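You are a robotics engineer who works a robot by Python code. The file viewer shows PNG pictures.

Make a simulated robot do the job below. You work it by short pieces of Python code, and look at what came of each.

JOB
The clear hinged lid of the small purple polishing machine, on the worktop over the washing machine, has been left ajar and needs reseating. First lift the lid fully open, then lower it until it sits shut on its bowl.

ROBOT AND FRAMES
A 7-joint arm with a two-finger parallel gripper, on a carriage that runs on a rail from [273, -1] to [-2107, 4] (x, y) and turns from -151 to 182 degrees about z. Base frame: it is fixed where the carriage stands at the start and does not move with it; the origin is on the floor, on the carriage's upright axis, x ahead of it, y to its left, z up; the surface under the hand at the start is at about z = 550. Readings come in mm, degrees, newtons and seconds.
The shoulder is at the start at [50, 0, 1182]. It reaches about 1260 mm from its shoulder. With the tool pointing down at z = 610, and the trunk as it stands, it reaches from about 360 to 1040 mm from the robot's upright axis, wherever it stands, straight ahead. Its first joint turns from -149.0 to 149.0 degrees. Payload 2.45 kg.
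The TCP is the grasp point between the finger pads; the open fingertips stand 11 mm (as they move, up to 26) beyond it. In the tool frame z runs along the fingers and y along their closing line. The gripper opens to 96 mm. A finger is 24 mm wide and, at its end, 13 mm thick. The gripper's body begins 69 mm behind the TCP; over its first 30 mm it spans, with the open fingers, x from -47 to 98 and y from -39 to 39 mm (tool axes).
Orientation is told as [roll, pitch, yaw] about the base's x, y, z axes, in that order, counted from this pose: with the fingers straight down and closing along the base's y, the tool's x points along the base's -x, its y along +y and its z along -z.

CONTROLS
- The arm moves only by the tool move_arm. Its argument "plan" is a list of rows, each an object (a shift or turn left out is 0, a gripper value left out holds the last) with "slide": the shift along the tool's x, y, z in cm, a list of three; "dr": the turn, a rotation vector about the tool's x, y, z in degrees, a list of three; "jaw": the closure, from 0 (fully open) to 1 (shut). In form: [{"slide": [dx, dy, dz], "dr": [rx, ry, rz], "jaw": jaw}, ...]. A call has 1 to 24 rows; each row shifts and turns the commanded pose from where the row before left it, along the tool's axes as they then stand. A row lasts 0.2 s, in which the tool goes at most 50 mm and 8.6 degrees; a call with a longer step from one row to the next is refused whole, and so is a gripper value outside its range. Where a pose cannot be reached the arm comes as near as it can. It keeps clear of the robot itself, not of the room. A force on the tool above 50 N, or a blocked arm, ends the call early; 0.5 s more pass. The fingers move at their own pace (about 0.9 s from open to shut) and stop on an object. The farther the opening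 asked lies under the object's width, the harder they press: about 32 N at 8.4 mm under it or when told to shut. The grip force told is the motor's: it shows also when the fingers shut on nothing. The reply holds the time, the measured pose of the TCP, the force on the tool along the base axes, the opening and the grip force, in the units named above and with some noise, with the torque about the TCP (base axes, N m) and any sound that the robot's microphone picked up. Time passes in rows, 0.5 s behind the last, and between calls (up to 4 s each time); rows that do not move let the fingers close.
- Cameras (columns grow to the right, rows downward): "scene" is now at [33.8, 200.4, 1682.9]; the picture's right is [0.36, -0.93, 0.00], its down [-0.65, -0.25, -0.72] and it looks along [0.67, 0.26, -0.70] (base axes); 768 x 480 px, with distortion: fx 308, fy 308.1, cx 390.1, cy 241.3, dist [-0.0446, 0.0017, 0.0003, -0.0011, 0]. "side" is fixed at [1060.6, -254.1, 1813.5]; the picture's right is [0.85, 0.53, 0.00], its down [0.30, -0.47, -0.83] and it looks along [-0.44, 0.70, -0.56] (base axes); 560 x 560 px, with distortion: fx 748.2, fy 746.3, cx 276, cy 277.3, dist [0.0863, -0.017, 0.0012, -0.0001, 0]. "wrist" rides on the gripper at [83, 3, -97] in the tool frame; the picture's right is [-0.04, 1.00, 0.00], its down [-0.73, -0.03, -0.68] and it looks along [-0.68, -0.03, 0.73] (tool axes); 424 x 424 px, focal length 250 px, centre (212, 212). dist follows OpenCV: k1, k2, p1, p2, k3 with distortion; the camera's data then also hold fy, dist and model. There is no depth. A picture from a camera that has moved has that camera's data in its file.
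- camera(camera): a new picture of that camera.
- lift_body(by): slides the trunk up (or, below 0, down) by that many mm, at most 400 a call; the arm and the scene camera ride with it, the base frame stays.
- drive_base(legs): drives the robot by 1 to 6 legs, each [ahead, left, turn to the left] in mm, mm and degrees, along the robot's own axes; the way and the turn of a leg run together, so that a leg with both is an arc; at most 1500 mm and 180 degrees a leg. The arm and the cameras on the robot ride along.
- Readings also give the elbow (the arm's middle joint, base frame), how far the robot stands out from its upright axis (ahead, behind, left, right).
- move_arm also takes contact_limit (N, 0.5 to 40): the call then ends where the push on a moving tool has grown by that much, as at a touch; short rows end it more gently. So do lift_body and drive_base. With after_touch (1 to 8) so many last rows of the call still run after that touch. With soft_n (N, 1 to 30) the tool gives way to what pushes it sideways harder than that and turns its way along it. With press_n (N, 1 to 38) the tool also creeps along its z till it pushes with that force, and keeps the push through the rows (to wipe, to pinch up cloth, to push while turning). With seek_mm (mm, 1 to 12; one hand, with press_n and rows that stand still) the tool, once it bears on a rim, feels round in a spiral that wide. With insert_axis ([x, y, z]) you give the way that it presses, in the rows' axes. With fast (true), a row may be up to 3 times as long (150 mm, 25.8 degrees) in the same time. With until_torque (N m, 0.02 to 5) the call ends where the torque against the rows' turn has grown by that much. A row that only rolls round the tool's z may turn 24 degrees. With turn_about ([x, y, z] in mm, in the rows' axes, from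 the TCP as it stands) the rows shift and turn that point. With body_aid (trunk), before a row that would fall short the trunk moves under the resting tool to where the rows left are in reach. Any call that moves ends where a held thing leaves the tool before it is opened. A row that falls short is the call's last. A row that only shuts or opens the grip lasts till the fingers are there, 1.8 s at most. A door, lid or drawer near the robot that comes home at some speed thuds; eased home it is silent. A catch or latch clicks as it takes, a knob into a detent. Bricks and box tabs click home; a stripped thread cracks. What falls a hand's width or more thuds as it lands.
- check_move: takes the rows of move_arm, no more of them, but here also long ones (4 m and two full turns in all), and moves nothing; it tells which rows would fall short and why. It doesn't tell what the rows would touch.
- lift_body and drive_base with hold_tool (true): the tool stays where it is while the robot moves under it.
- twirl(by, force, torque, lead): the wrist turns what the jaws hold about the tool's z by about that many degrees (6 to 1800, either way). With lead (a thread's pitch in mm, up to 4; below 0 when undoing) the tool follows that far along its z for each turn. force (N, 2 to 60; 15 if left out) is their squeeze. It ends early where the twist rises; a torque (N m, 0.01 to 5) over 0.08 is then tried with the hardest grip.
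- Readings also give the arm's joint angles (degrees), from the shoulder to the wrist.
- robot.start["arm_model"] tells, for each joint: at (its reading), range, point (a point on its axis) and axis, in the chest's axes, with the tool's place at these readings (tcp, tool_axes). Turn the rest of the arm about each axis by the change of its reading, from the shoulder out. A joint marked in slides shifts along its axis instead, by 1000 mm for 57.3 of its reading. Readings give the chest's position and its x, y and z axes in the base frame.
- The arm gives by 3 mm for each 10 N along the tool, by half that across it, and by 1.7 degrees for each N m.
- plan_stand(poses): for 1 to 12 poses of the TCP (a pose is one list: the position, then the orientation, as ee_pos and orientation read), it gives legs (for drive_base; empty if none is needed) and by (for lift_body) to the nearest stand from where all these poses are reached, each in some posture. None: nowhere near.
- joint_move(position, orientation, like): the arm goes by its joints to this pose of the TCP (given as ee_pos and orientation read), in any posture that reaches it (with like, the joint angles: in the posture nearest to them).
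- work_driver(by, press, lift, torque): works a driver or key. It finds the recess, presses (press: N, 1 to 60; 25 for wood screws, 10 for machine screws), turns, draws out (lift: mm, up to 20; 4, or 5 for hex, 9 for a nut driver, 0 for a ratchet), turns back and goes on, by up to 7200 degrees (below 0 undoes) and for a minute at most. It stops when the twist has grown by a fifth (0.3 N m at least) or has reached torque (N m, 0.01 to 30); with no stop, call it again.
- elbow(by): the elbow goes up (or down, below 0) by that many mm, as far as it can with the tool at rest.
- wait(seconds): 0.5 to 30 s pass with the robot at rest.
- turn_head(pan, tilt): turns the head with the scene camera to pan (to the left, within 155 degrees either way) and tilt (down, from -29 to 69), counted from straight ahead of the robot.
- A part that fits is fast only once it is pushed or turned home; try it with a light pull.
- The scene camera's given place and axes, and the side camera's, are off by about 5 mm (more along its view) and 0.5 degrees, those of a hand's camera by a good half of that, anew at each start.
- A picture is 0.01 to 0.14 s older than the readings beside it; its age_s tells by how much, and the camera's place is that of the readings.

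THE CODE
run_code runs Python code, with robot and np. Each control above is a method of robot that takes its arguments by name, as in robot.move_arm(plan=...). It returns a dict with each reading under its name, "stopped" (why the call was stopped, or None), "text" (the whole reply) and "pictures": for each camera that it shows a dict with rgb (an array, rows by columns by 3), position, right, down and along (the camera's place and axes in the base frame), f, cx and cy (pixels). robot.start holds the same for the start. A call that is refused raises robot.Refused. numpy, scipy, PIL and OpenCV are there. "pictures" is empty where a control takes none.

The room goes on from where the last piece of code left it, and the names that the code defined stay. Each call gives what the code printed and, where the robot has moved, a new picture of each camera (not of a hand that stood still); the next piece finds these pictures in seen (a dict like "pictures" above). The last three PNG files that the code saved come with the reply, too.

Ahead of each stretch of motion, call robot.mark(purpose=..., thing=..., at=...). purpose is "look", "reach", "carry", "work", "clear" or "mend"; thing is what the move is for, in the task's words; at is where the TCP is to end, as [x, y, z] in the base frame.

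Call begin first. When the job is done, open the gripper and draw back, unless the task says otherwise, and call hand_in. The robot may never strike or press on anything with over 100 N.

Request:
begin()

```text
The code runs in /workdir/runs/start0.
t: 0.0
ee_pos: [755.3, -93.8, 1000.1]
orientation: [0.1, 0.0, 0.0]
wrist_force: [-0.9, 0.0, 0.4]
ft_torque: [0.01, -0.01, 0.0]
opening: 96.0
gripper_force: 0.1
joint angles: [7.6, 92.8, 6.9, 7.6, 0.0, -92.8, -7.6]
elbow: [657.3, -78.0, 1211.2]
trunk travel left (down, up): [-687.0, 23.0]
robot x, y, heading: [-1.6, 2.0, 0.0]
stands out: [802.0, 2317.0, 327.0, 219.0]
chest position: [0.1, -0.4, 1182.1]
chest axes: [[1.0, 0.0, 0.0], [0.0, 1.0, 0.0], [0.0, 0.0, 1.0]]
head pan, tilt: [21.1, 44.2]
at 0 s; pictures: scene, wrist, side
```

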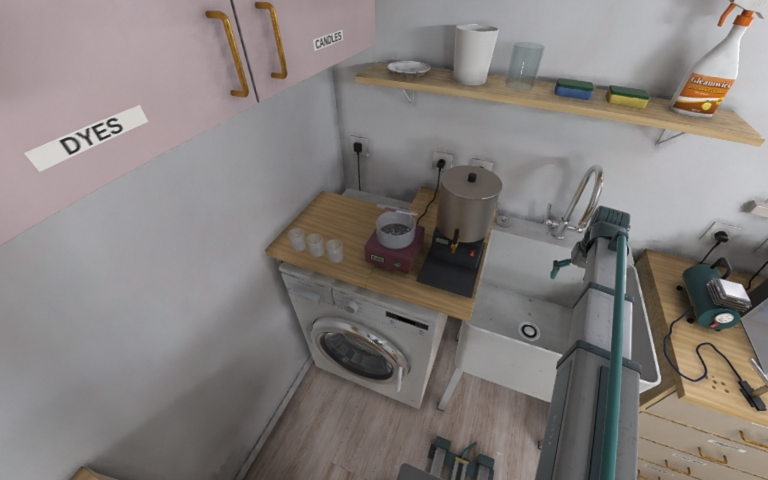

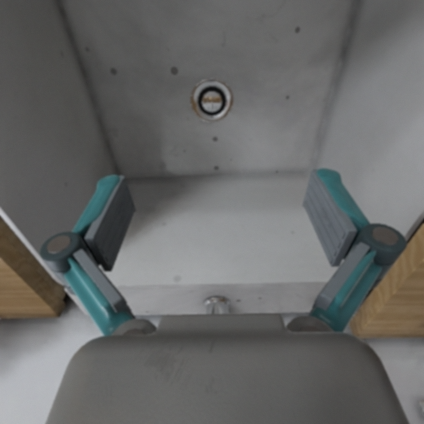

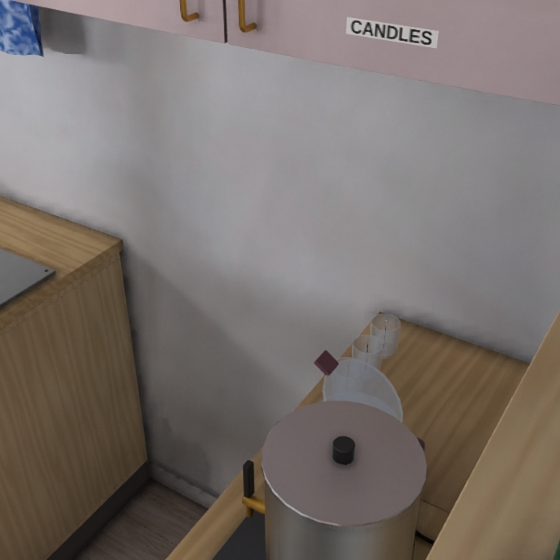

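```python
from PIL import Image
import cv2
print(robot.start.keys())
print(robot.start['text'])
print(robot.start['arm_model'])
P=robot.start['pictures']
for k,v in P.items():
    print(k,{a:b for a,b in v.items() if a!='rgb'})
def crop(p,box,s,name):
    im=Image.fromarray(p['rgb']).crop(box); im=im.resize((im.width*s,im.height*s),Image.BICUBIC); im.save(name)
crop(P['scene'],(345,180,445,290),9,'a.png')
crop(P['side'],(290,320,450,480),6,'b.png')
```

```text
dict_keys(['stopped', 'text', 't', 'ee_pos', 'orientation', 'wrist_force', 'ft_torque', 'opening', 'gripper_force', 'joint angles', 'elbow', 'trunk travel left (down, up)', 'robot x, y, heading', 'stands out', 'chest position', 'chest axes', 'head pan, tilt', 'pictures', 'arm_model'])
t: 0.0
ee_pos: [755.3, -93.8, 1000.1]
orientation: [0.1, 0.0, 0.0]
wrist_force: [-0.9, 0.0, 0.4]
ft_torque: [0.01, -0.01, 0.0]
opening: 96.0
gripper_force: 0.1
joint angles: [7.6, 92.8, 6.9, 7.6, 0.0, -92.8, -7.6]
elbow: [657.3, -78.0, 1211.2]
trunk travel left (down, up): [-687.0, 23.0]
robot x, y, heading: [-1.6, 2.0, 0.0]
stands out: [802.0, 2317.0, 327.0, 219.0]
chest position: [0.1, -0.4, 1182.1]
chest axes: [[1.0, 0.0, 0.0], [0.0, 1.0, 0.0], [0.0, 0.0, 1.0]]
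head pan, tilt: [21.1, 44.2]
{'at': [7.55, 92.8, 6.91, 7.55, 0.0, -92.8, -7.55], 'range': [[-147.0, 147.0], [38.0, 138.0], [0.0, 17.0], [0.0, 17.0], [-164.0, 164.0], [-115.0, 115.0], [-172.0, 172.0]], 'point': [[50.0, 0.0, -130.0], [50.0, 0.0, 0.0], [506.0, -60.4, 22.5], [656.3, -80.4, 29.9], [656.3, -80.4, 29.9], [755.4, -93.5, 34.8], [755.4, -93.5, -30.2]], 'axis': [[0.0, 0.0, -1.0], [-0.1314, -0.9913, 0.0], [0.9901, -0.1313, 0.0488], [0.9901, -0.1313, 0.0488], [0.9901, -0.1313, 0.0488], [-0.1314, -0.9913, 0.0001], [0.0, -0.0001, -1.0]], 'slides': [False, False, True, True, False, False, False], 'tcp': [755.4, -93.5, -181.8], 'tool_axes': [[-1.0, 0.0, 0.0], [0.0, 1.0, -0.0001], [0.0, -0.0001, -1.0]]}
scene {'position': array([  33.8,  200.4, 1682.9]), 'right': array([ 0.3598, -0.933 ,  0.    ]), 'down': array([-0.6506, -0.2509, -0.7168]), 'along': array([ 0.6688,  0.2579, -0.6973]), 'f': 308.0, 'cx': 390.1, 'cy': 241.3, 'fy': 308.1, 'dist': array([-0.0446,  0.0017,  0.0003, -0.0011,  0.    ]), 'model': 'radial', 'age_s': 0.037}
wrist {'position': array([ 672.5,  -90.3, 1097.2]), 'right': array([3.950e-02, 9.992e-01, 8.000e-04]), 'down': array([ 0.7333, -0.0295,  0.6793]), 'along': array([ 0.6788, -0.0262, -0.7339]), 'f': 249.9, 'cx': 212.0, 'cy': 212.0, 'age_s': 0.024}
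side {'position': array([1060.6, -254.1, 1813.5]), 'right': array([0.8468, 0.5319, 0.    ]), 'down': array([ 0.2965, -0.472 , -0.8303]), 'along': array([-0.4416,  0.7031, -0.5574]), 'f': 748.2, 'cx': 276.0, 'cy': 277.3, 'fy': 746.3, 'dist': array([ 0.0863, -0.017 ,  0.0012, -0.0001,  0.    ]), 'model': 'radial', 'age_s': 0.069}
at 0 s; pictures: a.png, b.png
```

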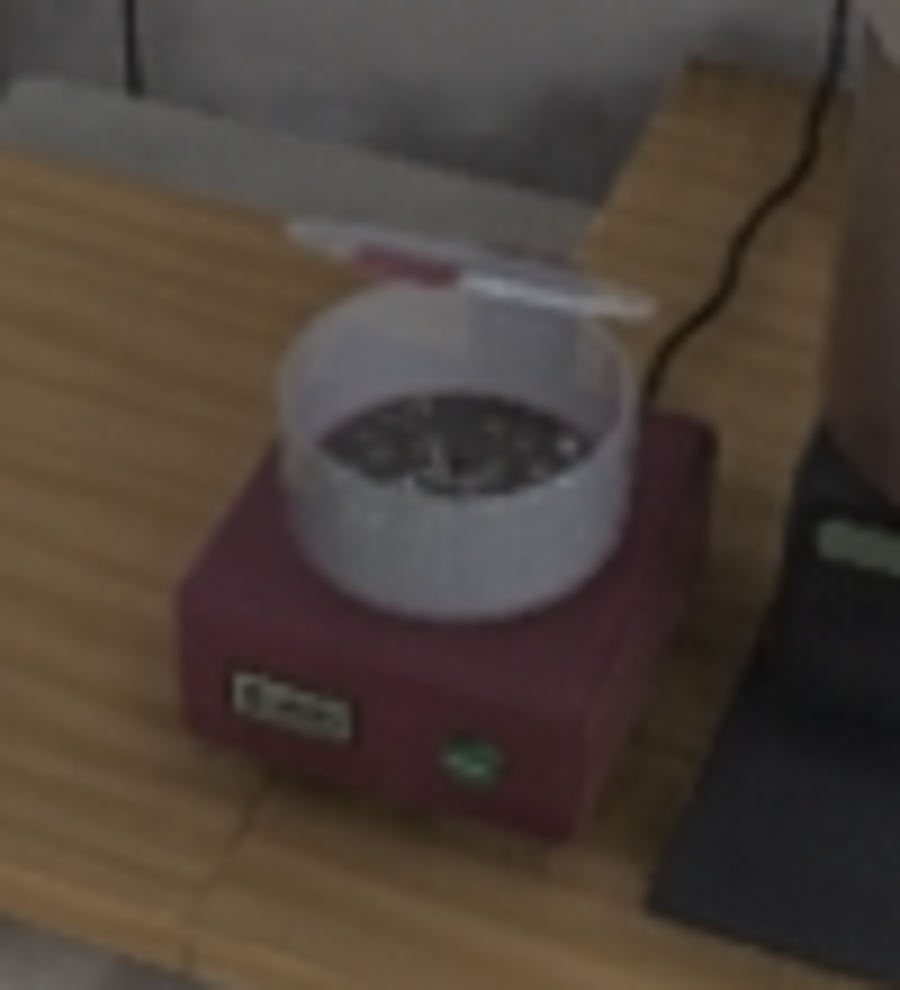

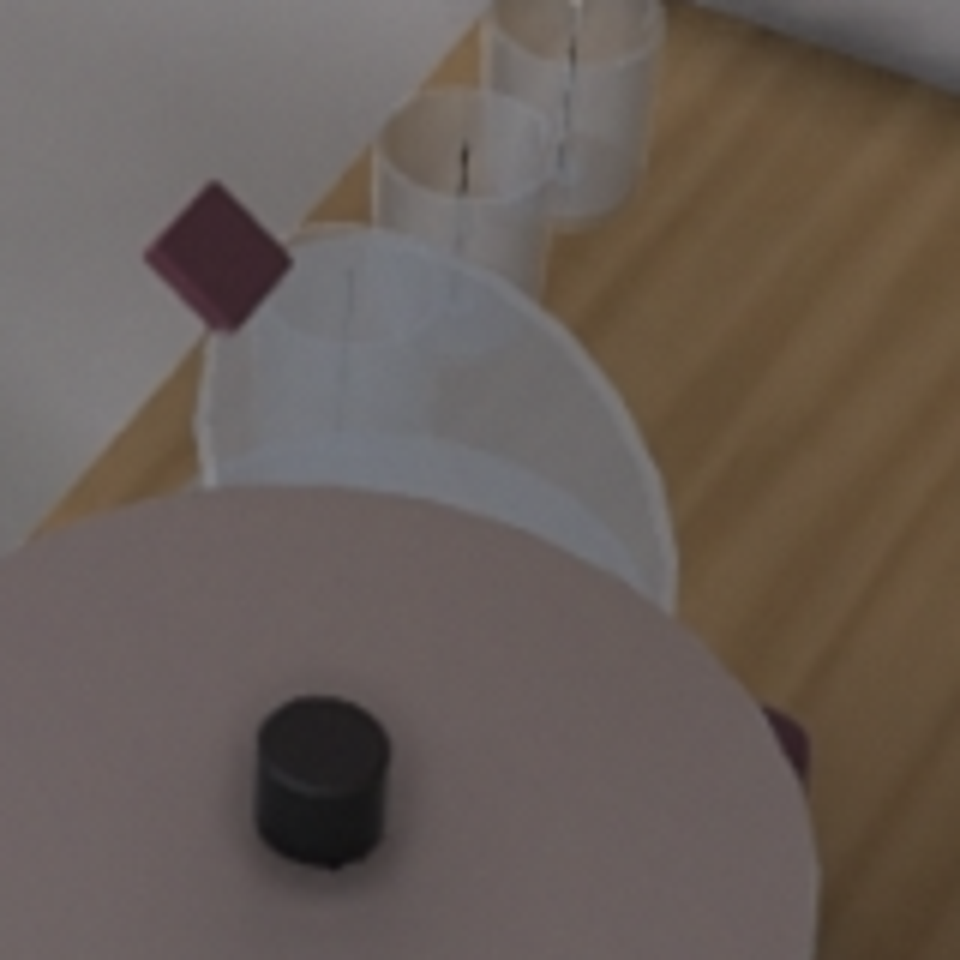

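```python
def K(p): return np.array([[p['f'],0,p['cx']],[0,p.get('fy',p['f']),p['cy']],[0,0,1.]])
def Rm(p): return np.array([p['right'],p['down'],p['along']])
def ray(p,u,v):
    d=np.array(p.get('dist',np.zeros(5)),float)
    x=cv2.undistortPoints(np.array([[[u,v]]],float),K(p),d)[0,0]
    r=Rm(p).T@np.array([x[0],x[1],1]); return np.array(p['position'],float),r/np.linalg.norm(r)
def proj(p,X):
    X=np.atleast_2d(np.array(X,float)); c=(X-p['position'])@Rm(p).T
    d=np.array(p.get('dist',np.zeros(5)),float)
    return cv2.projectPoints(c,np.zeros(3),np.zeros(3),K(p),d)[0][:,0]
def tri(obs):
    A=np.zeros((3,3));b=np.zeros(3);rs=[]
    for p,u,v in obs:
        o,r=ray(p,u,v);M=np.eye(3)-np.outer(r,r);A+=M;b+=M@o;rs.append((o,M))
    X=np.linalg.solve(A,b);return X.round(1),[round(float(np.linalg.norm(M@(X-o))),1) for o,M in rs]
def atz(p,u,v,z):
    o,r=ray(p,u,v);return (o+r*(z-o[2])/r[2]).round(1)
def avg(cam,n=8):
    ps=[robot.camera(camera=cam)['pictures'][cam] for i in range(n)]
    p=dict(ps[-1]);p['rgb']=np.mean([q['rgb'] for q in ps],0).round().astype(np.uint8);return p
S0=avg('scene');D0=avg('side')
def crop(p,box,s,name,g=1.0,pts=None,lines=None):
    a=p['rgb'][box[1]:box[3],box[0]:box[2]].astype(np.float32)
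    a=cv2.resize(a,None,fx=s,fy=s,interpolation=cv2.INTER_CUBIC)
    a=np.clip(a*g,0,255).astype(np.uint8).copy()
    f=lambda uv:((np.array(uv)-np.array(box[:2])+.5)*s-.5).round().astype(np.int32)
    if pts is not None:
        for q in proj(p,pts): cv2.circle(a,tuple(int(t) for t in f(q)),3,(255,0,0),-1)
    for L in (lines or []):
        cv2.polylines(a,[f(proj(p,L))],False,(0,255,0),1)
    Image.fromarray(a).save(name)
crop(S0,(355,190,435,280),11,'a.png',1.6)
crop(D0,(300,335,430,465),7,'b.png',1.6)
sc=lambda x,y:(S0,345+x/9-.5,180+y/9-.5)
sd=lambda x,y:(D0,290+x/6-.5,320+y/6-.5)
print('tab',tri([sc(407,266),sd(219,257)]))
print('urn knob',tri([(S0,472,175),sd(322,745)]))
print('corner',tri([(S0,266,250),(D0,383,311)]))
```

```text
tab (array([ 692.5,  458.2, 1130. ]), [4.2, 4.2])
urn knob (array([ 818.8,  258.7, 1217.1]), [5.4, 5.4])
corner (array([589.9, 896.8, 900.2]), [8.0, 8.0])
at 0 s; pictures: a.png, b.png
```

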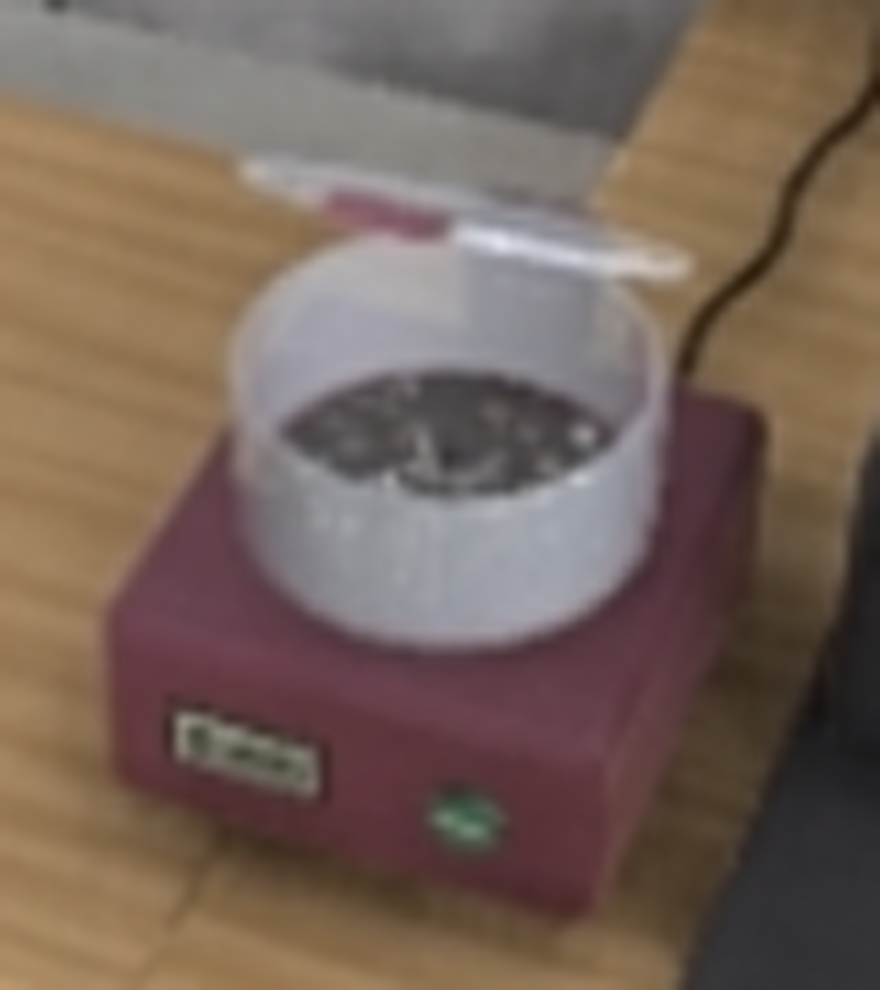

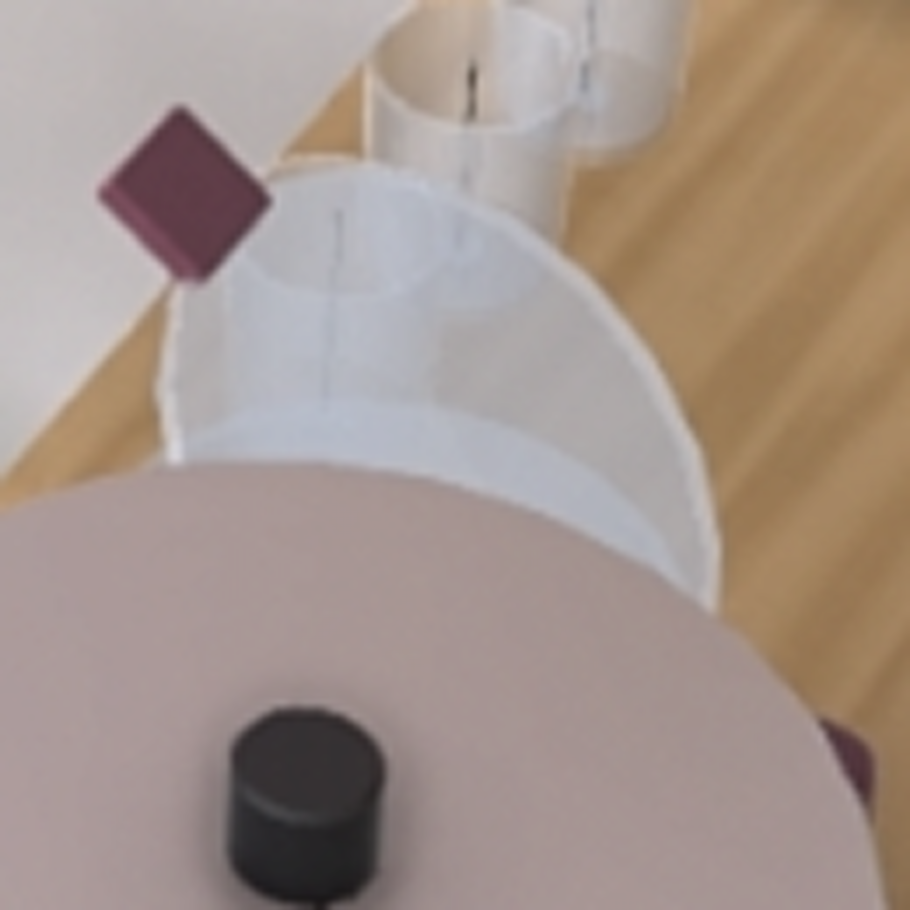

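```python
sa=lambda x,y:(355+(x+.5)/11-.5,190+(y+.5)/11-.5)
sb=lambda x,y:(300+(x+.5)/7-.5,335+(y+.5)/7-.5)
for n,q in dict(fl=(115,785),fr=(590,922)).items(): print(n,atz(S0,*sa(*q),905))
for z in (960,970,980):
  print(z,[atz(S0,*sa(*q),z) for q in [(103,612),(612,755),(768,410)]], atz(D0,*sb(872,740),z))
print('top edge',atz(S0,266,250,900),atz(S0,470,314,900))
from scipy.optimize import least_squares
from scipy.spatial.transform import Rotation as Ro
def circ(c,a,b,r,n=240):
    t=np.linspace(0,2*np.pi,n);return c+r*(np.outer(np.cos(t),a)+np.outer(np.sin(t),b))
def dcurve(uv,pts):
    out=[]
    A=uv[:-1];B=uv[1:]
    for q in pts:
        d=B-A;t=np.clip(((q-A)*d).sum(1)/np.maximum((d*d).sum(1),1e-12),0,1)
        out.append(np.linalg.norm(A+d*t[:,None]-q,axis=1).min())
    return np.array(out)
Z=np.array([0,0,1.])
def model(x):
    cx,cy,zr,r,yaw,th,hd,rl,t0,t1,tw,zb=x[:12]
    f=np.array([-np.cos(np.radians(yaw)),-np.sin(np.radians(yaw)),0]);l=np.cross(f,Z)
    C=np.array([cx,cy,zr]);H=C-f*hd+Z*2
    e=f*np.cos(np.radians(th))+Z*np.sin(np.radians(th));n=-f*np.sin(np.radians(th))+Z*np.cos(np.radians(th))
    return dict(C=C,H=H,f=f,l=l,e=e,n=n,rim=circ(C,f,l,r),bot=circ(np.array([cx,cy,zb]),f,l,r),lid=circ(H+e*hd+n*2,e,l,rl),
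      tab=np.array([H+e*a+l*b*tw/2+n*3 for a,b in [(t1,1),(t0,1),(t0,-1),(t1,-1),(t1,1)]]))
def adj(p,w):
    q=dict(p);R=Ro.from_rotvec(np.radians(w)).as_matrix()
    for k in('right','down','along'):q[k]=R@p[k]
    return q
rimS=np.array([sa(*q) for q in [(230,370),(250,315),(300,268),(360,240),(640,310),(668,385),(640,445),(560,487),(450,497),(340,472),(260,428)]])
botS=np.array([sa(*q) for q in [(270,570),(350,625),(450,647),(550,630),(625,575)]])
lidD=np.array([sb(*q) for q in [(275,178),(340,165),(420,178),(500,215),(580,278),(650,365),(700,455),(720,560),(170,300),(158,390)]])
rimD=np.array([sb(*q) for q in [(200,435),(270,405),(350,397),(450,412),(550,458),(630,515)]])
tabD=np.array([sb(*q) for q in [(181,103),(273,201),(200,284),(108,184)]])
def res(x):
    m=model(x);S=adj(S0,x[12:15]);D=adj(D0,x[15:18])
    ls=proj(S,m['lid'])
    r=[dcurve(proj(S,m['rim']),rimS),dcurve(proj(S,m['bot']),botS),dcurve(proj(D,m['lid']),lidD),dcurve(proj(D,m['rim']),rimD),(proj(D,m['tab'][:4])-tabD).ravel(),
       ls[ls[:,0].argmin()]-sa(240,166),ls[ls[:,0].argmax()]-sa(692,262),
       proj(S,m['tab'][0])[0]-sa(322,190),proj(S,m['tab'][3])[0]-sa(432,215),x[12:18]/.5*.4,[(x[6]-x[3]-5)/10]]
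    return np.concatenate(r)
x0=np.array([765,460,1030,65,0,40,70,68,138,165,30,970,0,0,0,0,0,0.])
o=least_squares(res,x0);print(o.x.round(1),o.cost);X=o.x;m=model(X);print(m['H'],m['tab'])
crop(adj(S0,X[12:15]),(355,190,435,280),11,'a.png',1.6,[m['H']],[m[k] for k in('rim','bot','lid','tab')])
crop(adj(D0,X[15:18]),(300,335,430,465),7,'b.png',1.6,[m['H']],[m[k] for k in('rim','bot','lid','tab')])
crop(S0,(240,0,560,340),3,'c.png',1.3)
```

```text
fl [660.  533.3 905. ]
fr [660.8 378.7 905. ]
960 [array([678.6, 542.3, 960. ]), array([678.2, 380.3, 960. ]), array([839.4, 381. , 960. ])] [816.3 562.5 960. ]
970 [array([669.7, 537.6, 970. ]), array([669.3, 377.8, 970. ]), array([828.2, 378.5, 970. ])] [819.2 552.9 970. ]
980 [array([660.7, 532.9, 980. ]), array([660.4, 375.3, 980. ]), array([817.1, 376. , 980. ])] [822.1 543.4 980. ]
top edge [584.2 886.6 900. ] [582.9 159.5 900. ]
[ 7.3710e+02  4.5370e+02  1.0608e+03  6.1300e+01 -5.0000e-01  3.6100e+01
  6.6500e+01  6.6100e+01  1.2720e+02  1.5360e+02  2.9500e+01  1.0063e+03
  4.0000e-01 -8.0000e-01 -0.0000e+00  3.0000e-01  3.0000e-01  3.0000e-01] 3.825992161027158
[ 803.57186024  453.11112796 1062.80049371] [[ 681.45205638  468.90687136 1155.79866784]
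 [ 702.74929445  468.72302381 1140.24420258]
 [ 702.49480175  439.24212248 1140.24420258]
 [ 681.19756369  439.42597003 1155.79866784]
 [ 681.45205638  468.90687136 1155.79866784]]
at 0 s; pictures: a.png, b.png, c.png
```

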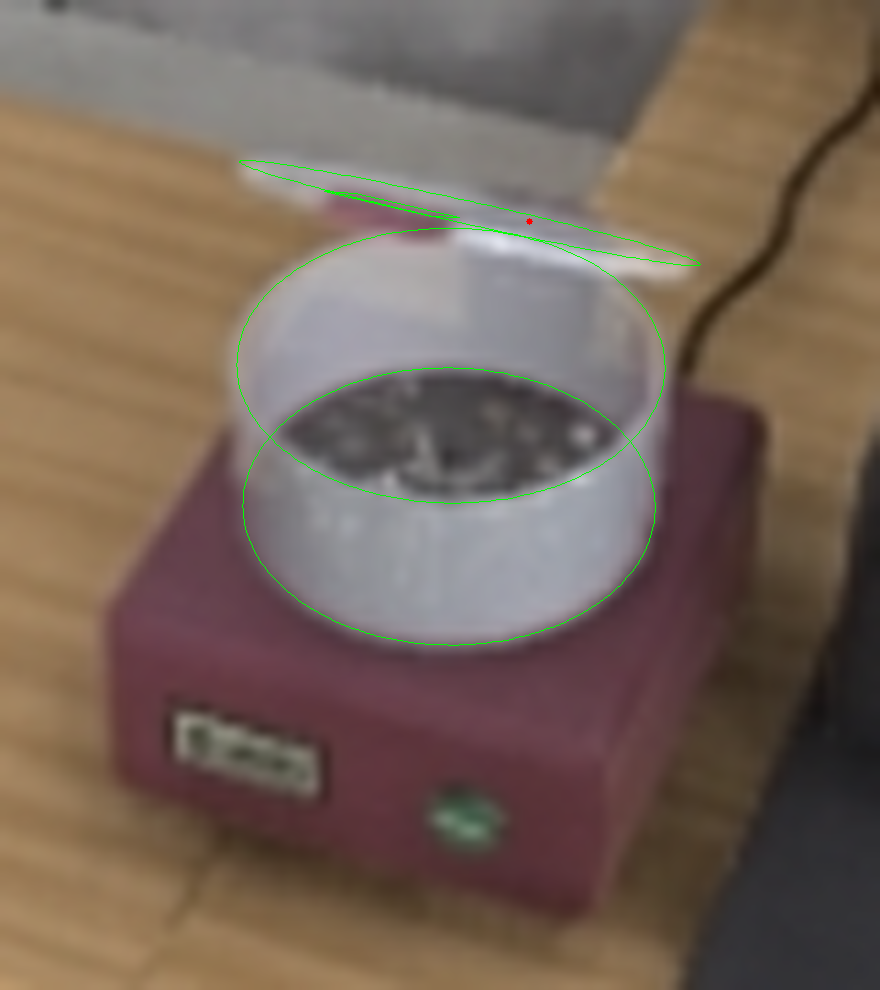

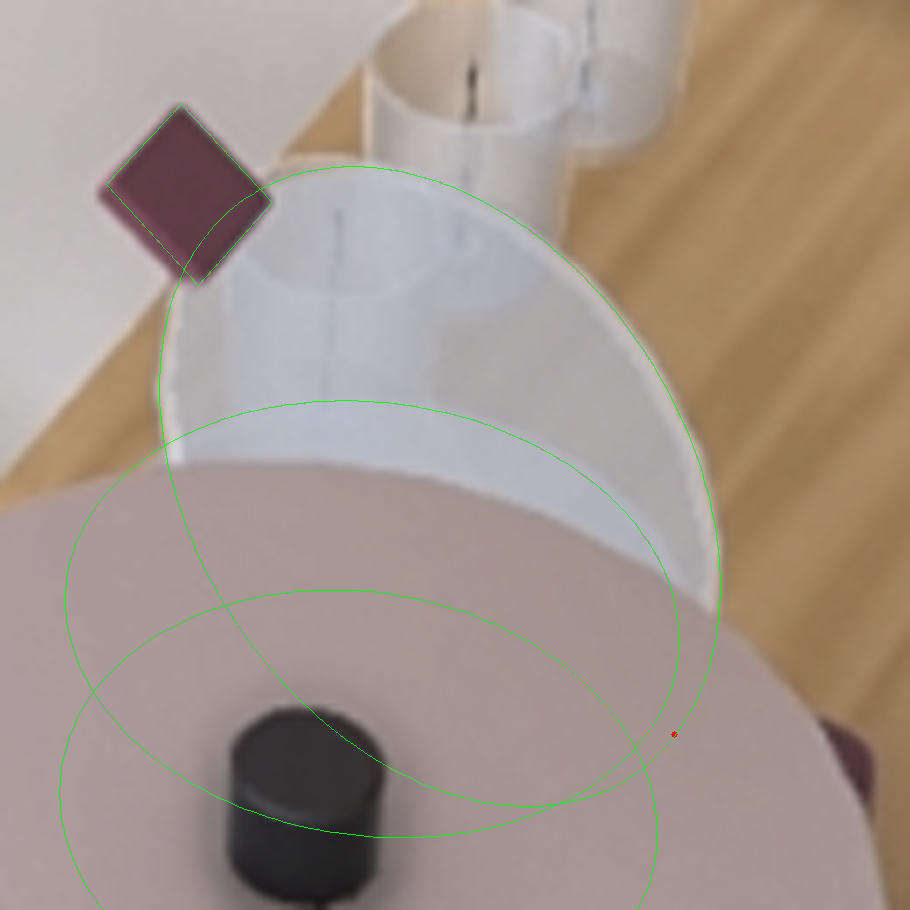

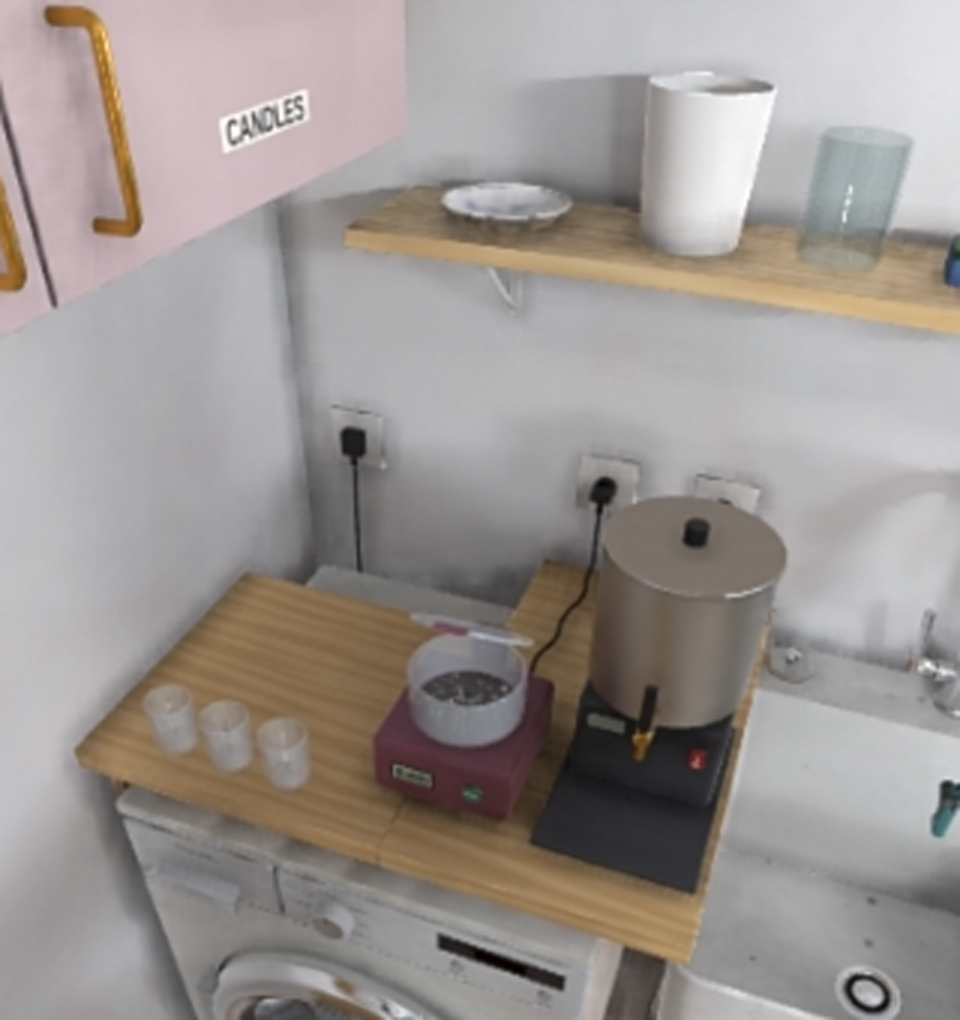

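```python
cc=lambda x,y:(S0,240+(x+.5)/3-.5,(y+.5)/3-.5)
print('back of worktop',atz(*cc(545,562),900))
print('tap top',tri([cc(652,688),(D0,248,462)]))
print('cupboard seam bottom',tri([cc(55,305),(D0,226,42)]))
# shelf front top edge: a line along y
def xz(p,u,v):
    o,r=ray(p,u,v);return o[[0,2]],r[[0,2]]
o1,r1=xz(*cc(600,262));o2,r2=xz(D0,490,440)
t=np.linalg.solve(np.array([r1,-r2]).T,o2-o1);print('shelf front edge x,z',o1+r1*t[0])
print('urn rim',[atz(D0,*q,1195) for q in [(262,462),(426,465),(345,401),(345,526)]])
R0=np.diag([-1.,1,-1])
def o2R(o): return Ro.from_euler('xyz',o,degrees=True).as_matrix()@R0
def R2o(R): return Ro.from_matrix(R@R0).as_euler('xyz',degrees=True)
def Rel(el,yaw=0): return o2R([0,el-90,yaw])
def rows(p,R,poses,jaws=None):
    out=[]
    for i,(q,Q) in enumerate(poses):
        r={'slide':(R.T@(np.array(q)-p)/10).tolist(),'dr':np.degrees(Ro.from_matrix(R.T@Q).as_rotvec()).tolist()}
        if jaws is not None and jaws[i] is not None: r['jaw']=float(jaws[i])
        out.append(r);p=np.array(q,float);R=Q
    return out
def pose(r): return np.array(r['ee_pos'],float),o2R(r['orientation'])
last=robot.start
p,R=pose(last)
H=m['H']
def arc(th,rad=150): return H+rad*np.array([-np.cos(np.radians(th)),0,np.sin(np.radians(th))])
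ps=[(np.array([560,200,1170]),Rel(60)),(arc(36,260),Rel(36))]+[(arc(t),Rel(t)) for t in (36,60,80,95,110,80,50,20,0)]
print(robot.check_move(plan=rows(p,R,ps))['text'])
W0=avg('wrist');crop(W0,(0,0,424,424),2,'a.png',1.4)
```

```text
back of worktop [1159.1  484.9  900. ]
tap top (array([ 693.7,  259.6, 1115.9]), [5.0, 5.0])
cupboard seam bottom (array([ 444.4,  595.7, 1500.6]), [2.7, 2.7])
shelf front edge x,z [ 980.12011975 1384.60137222]
urn rim [array([ 748.4,  214.5, 1195. ]), array([ 899.1,  305.3, 1195. ]), array([ 780.2,  346.2, 1195. ]), array([ 862.2,  189.5, 1195. ])]
would fall short: row 7 (row 7: joint 6 at its end (1 is at the shoulder); short by 16.0 mm and 7.0 degrees; another posture of the arm reaches the last pose; with body_aid the robot looks for a place from which the rows are in reach)
at 0 s; pictures: scene, wrist, side, a.png
```

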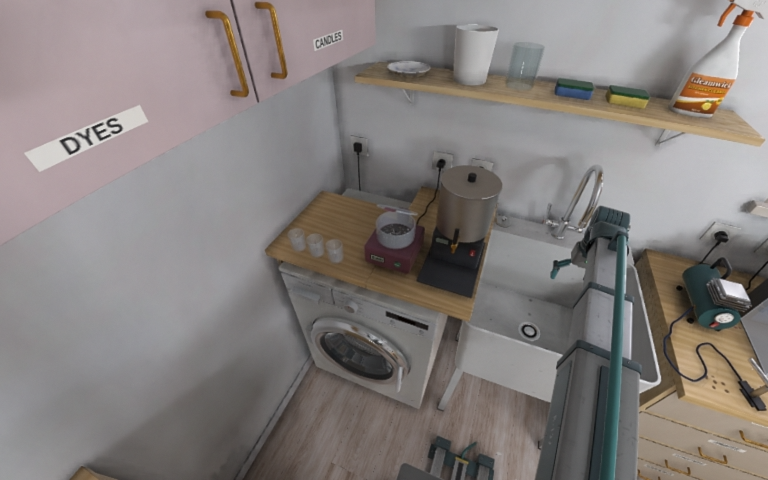

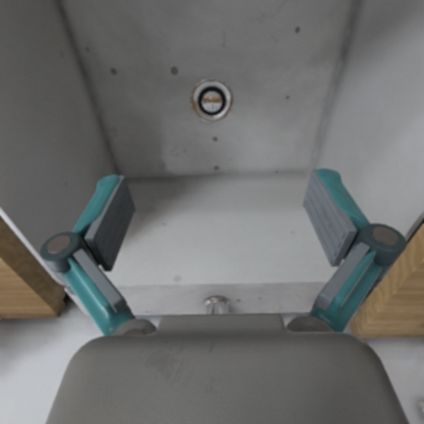

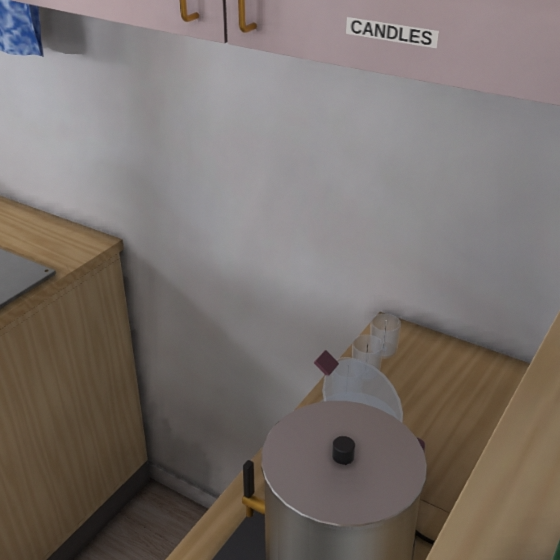

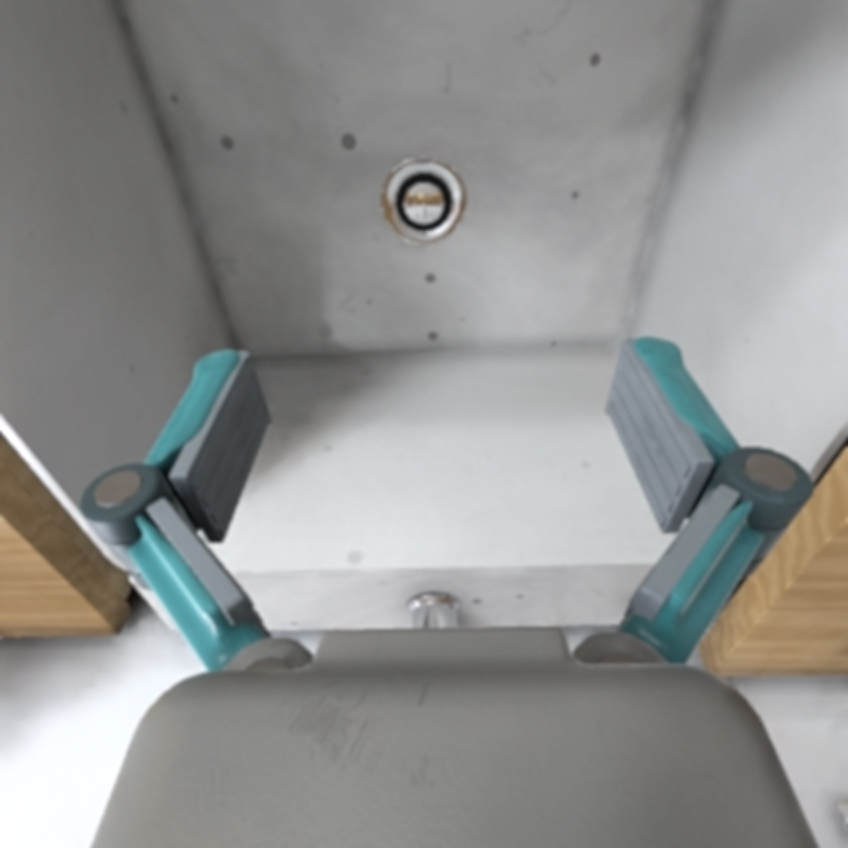

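```python
def bez(Ps,t):
    Ps=[np.array(q,float) for q in Ps]
    while len(Ps)>1: Ps=[a*(1-t)+b*t for a,b in zip(Ps[:-1],Ps[1:])]
    return Ps[0]
def ease(n):
    t=np.arange(1,n+1)/n;return .4*t+.6*(3*t*t-2*t**3)
B=[p,(620,-50,1090),(565,150,1195),(585,350,1205)]
ts=ease(16)
plan=rows(p,R,[(bez(B,t),Rel(90-40*t)) for t in ts],[.36*t for t in ts])
print(max(np.linalg.norm(r['slide']) for r in plan))
c=robot.check_move(plan=plan);print(c['text'])
if 'would fall short' not in c['text']:
    robot.mark(purpose='reach',thing='lid of the polishing machine',at=[585,350,1205])
    last=robot.move_arm(plan=plan);print(last['text'])
    W1=avg('wrist');L1=last;S1=avg('scene');D1=avg('side');crop(W1,(0,0,424,424),2,'a.png',1.4)
```

```text
4.598364326062642
every row is in reach
t: 3.8
ee_pos: [583.5, 351.5, 1203.7]
orientation: [-0.2, -40.0, -0.2]
wrist_force: [0.0, 1.1, 1.0]
ft_torque: [-0.03, -0.03, -0.01]
opening: 61.0
gripper_force: 0.0
joint angles: [-41.7, 109.6, 2.6, 3.2, -26.0, -79.0, 39.8]
elbow: [374.5, 289.8, 1336.1]
joints allow a turn about the tool's z of: [130.0, -210.0]
trunk travel left (down, up): [-687.0, 23.0]
robot x, y, heading: [-1.6, 2.0, 0.0]
stands out: [607.0, 2317.0, 404.0, 219.0]
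chest position: [0.1, -0.4, 1182.1]
chest axes: [[1.0, 0.0, 0.0], [0.0, 1.0, 0.0], [0.0, 0.0, 1.0]]
head pan, tilt: [21.1, 44.2]
at 4 s; pictures: scene, wrist, side, a.png
```

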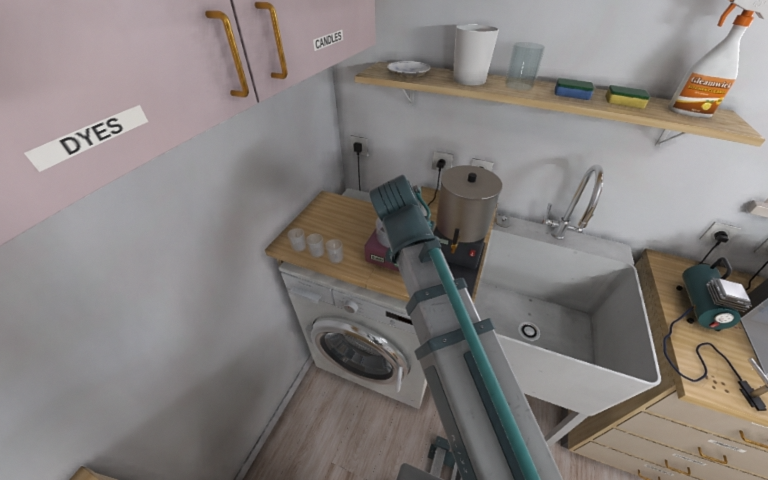

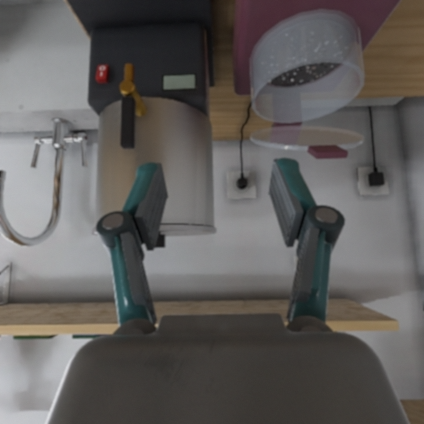

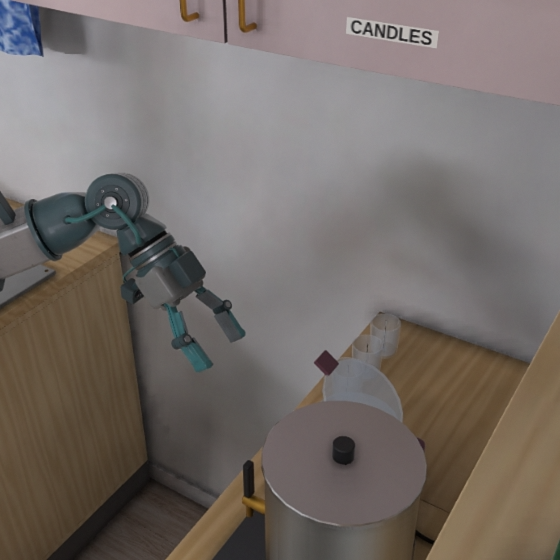

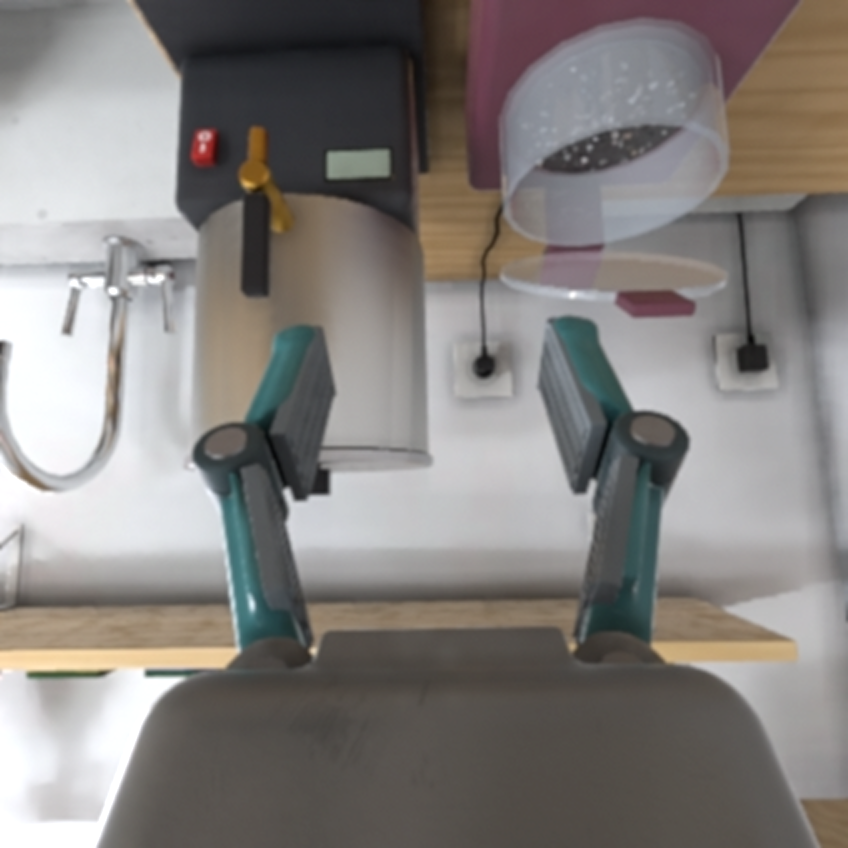

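```python
crop(W1,(230,0,390,170),6,'a.png',1.6)
crop(W1,(230,0,390,170),6,'b.png',1.6,[m['H']],[m[k] for k in('rim','bot','lid','tab')])
p,R=pose(L1)
def pads(p,R,op,tip,ln=40):
    return [np.array([p+R@np.array([a,s*op/2,b]) for a,b in [(12,tip-ln),(12,tip),(-12,tip),(-12,tip-ln)]]) for s in(1,-1)]
crop(D1,(160,280,360,400),5,'c.png',1.6,[p],pads(p,R,61,21))
print(tri([(W1,327,152),sd(219,257)]),tri([(W1,327,152),sc(407,266)]))
```

```text
(array([ 695.1,  459.6, 1137.4]), [2.2, 2.2]) (array([ 662.3,  445.2, 1151.3]), [1.2, 1.2])
at 4 s; pictures: a.png, b.png, c.png
```

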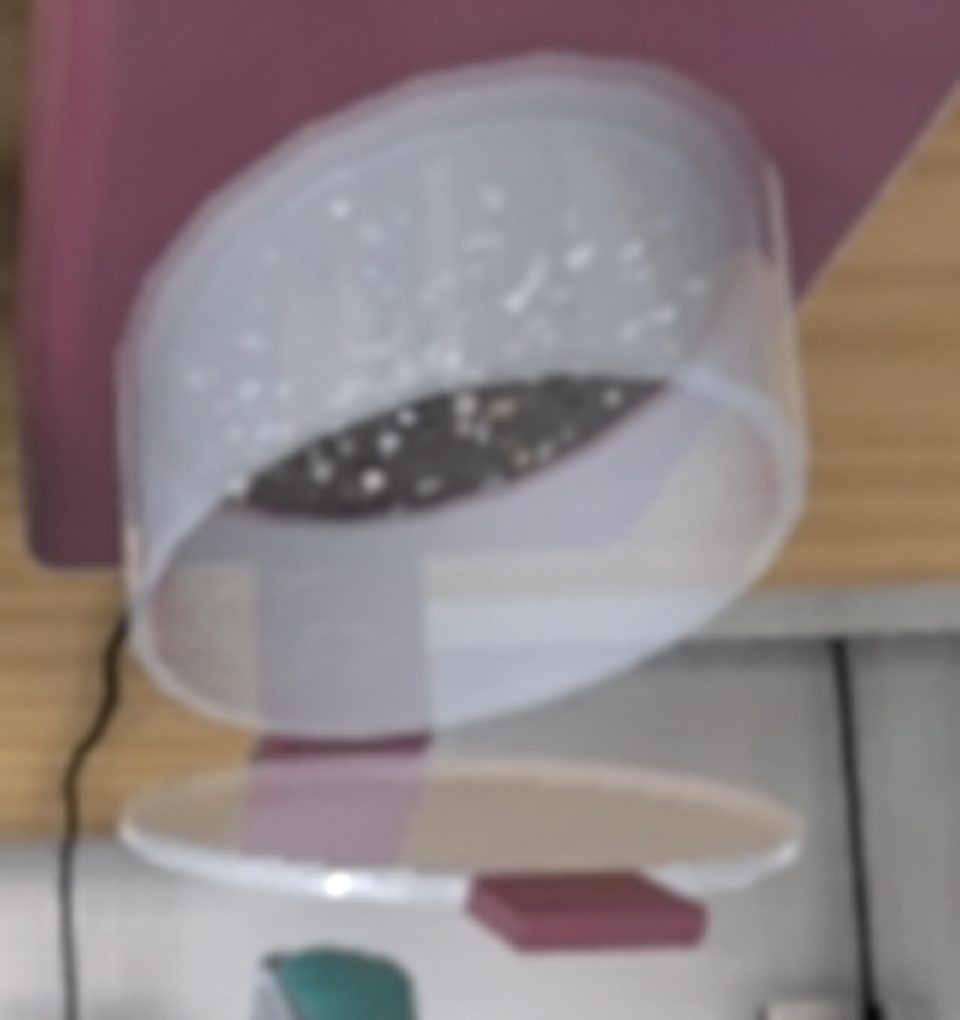

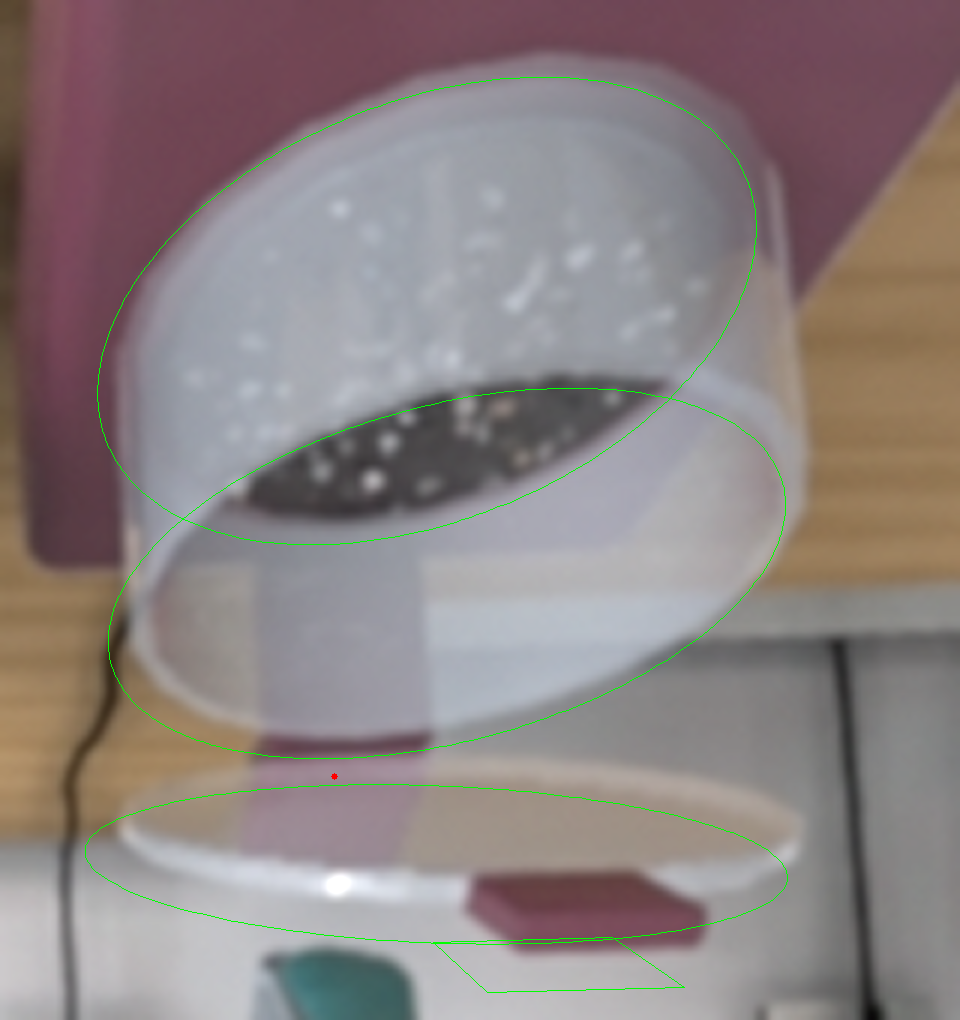

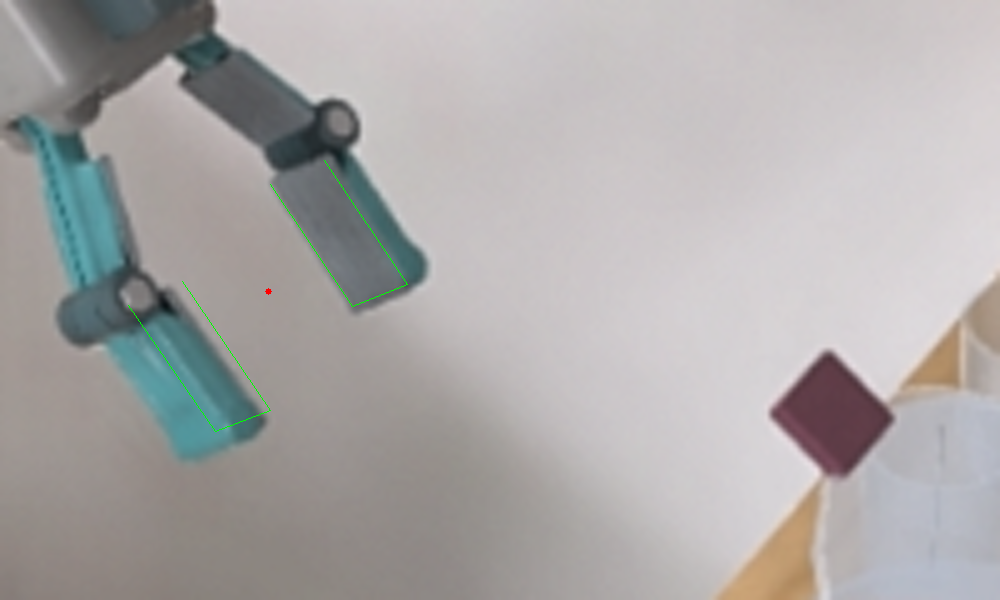

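```python
from scipy.spatial.transform import Slerp
def slerp(A,B,t): return A@Ro.from_rotvec(Ro.from_matrix(A.T@B).as_rotvec()*t).as_matrix()
def E(th): return np.array([-np.cos(np.radians(th)),0,np.sin(np.radians(th))])
def N(th): return E(th+90)
pc,Rc=np.array([585,350,1205.]),Rel(50)
tgt=np.array([695,459.6,1137.4])+80*E(36)
B=[pc,(592,410,1205),tgt+25*E(36),tgt];ts=ease(6)
plan=rows(pc,Rc,[(bez(B,t),slerp(Rc,Rel(36),t)) for t in ts],[.36+.1*t for t in ts])
robot.mark(purpose='reach',thing='lid of the polishing machine',at=tgt.tolist())
last=robot.move_arm(plan=plan);print(tgt,last['text'])
W2=avg('wrist');L2=last;D2=avg('side');crop(W2,(120,0,310,190),5,'a.png',1.6)
p,R=pose(L2);crop(D2,(220,260,380,400),6,'c.png',1.6,[p],pads(p,R,L2['opening'],23))
```

```text
[ 630.27864045  459.6        1184.42282018] t: 5.4
ee_pos: [630.2, 460.8, 1183.5]
orientation: [-0.3, -53.8, 0.2]
wrist_force: [0.2, -1.2, 0.1]
ft_torque: [-0.02, 0.01, 0.03]
opening: 52.4
gripper_force: 0.0
joint angles: [-48.7, 101.9, 4.5, 5.1, -41.6, -66.5, 53.3]
elbow: [390.9, 387.3, 1292.2]
joints allow a turn about the tool's z of: [120.0, -220.0]
trunk travel left (down, up): [-687.0, 23.0]
robot x, y, heading: [-1.6, 2.0, 0.0]
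stands out: [657.0, 2317.0, 513.0, 219.0]
chest position: [0.1, -0.4, 1182.1]
chest axes: [[1.0, 0.0, 0.0], [0.0, 1.0, 0.0], [0.0, 0.0, 1.0]]
head pan, tilt: [21.1, 44.2]
at 5 s; pictures: scene, wrist, side, a.png, c.png
```

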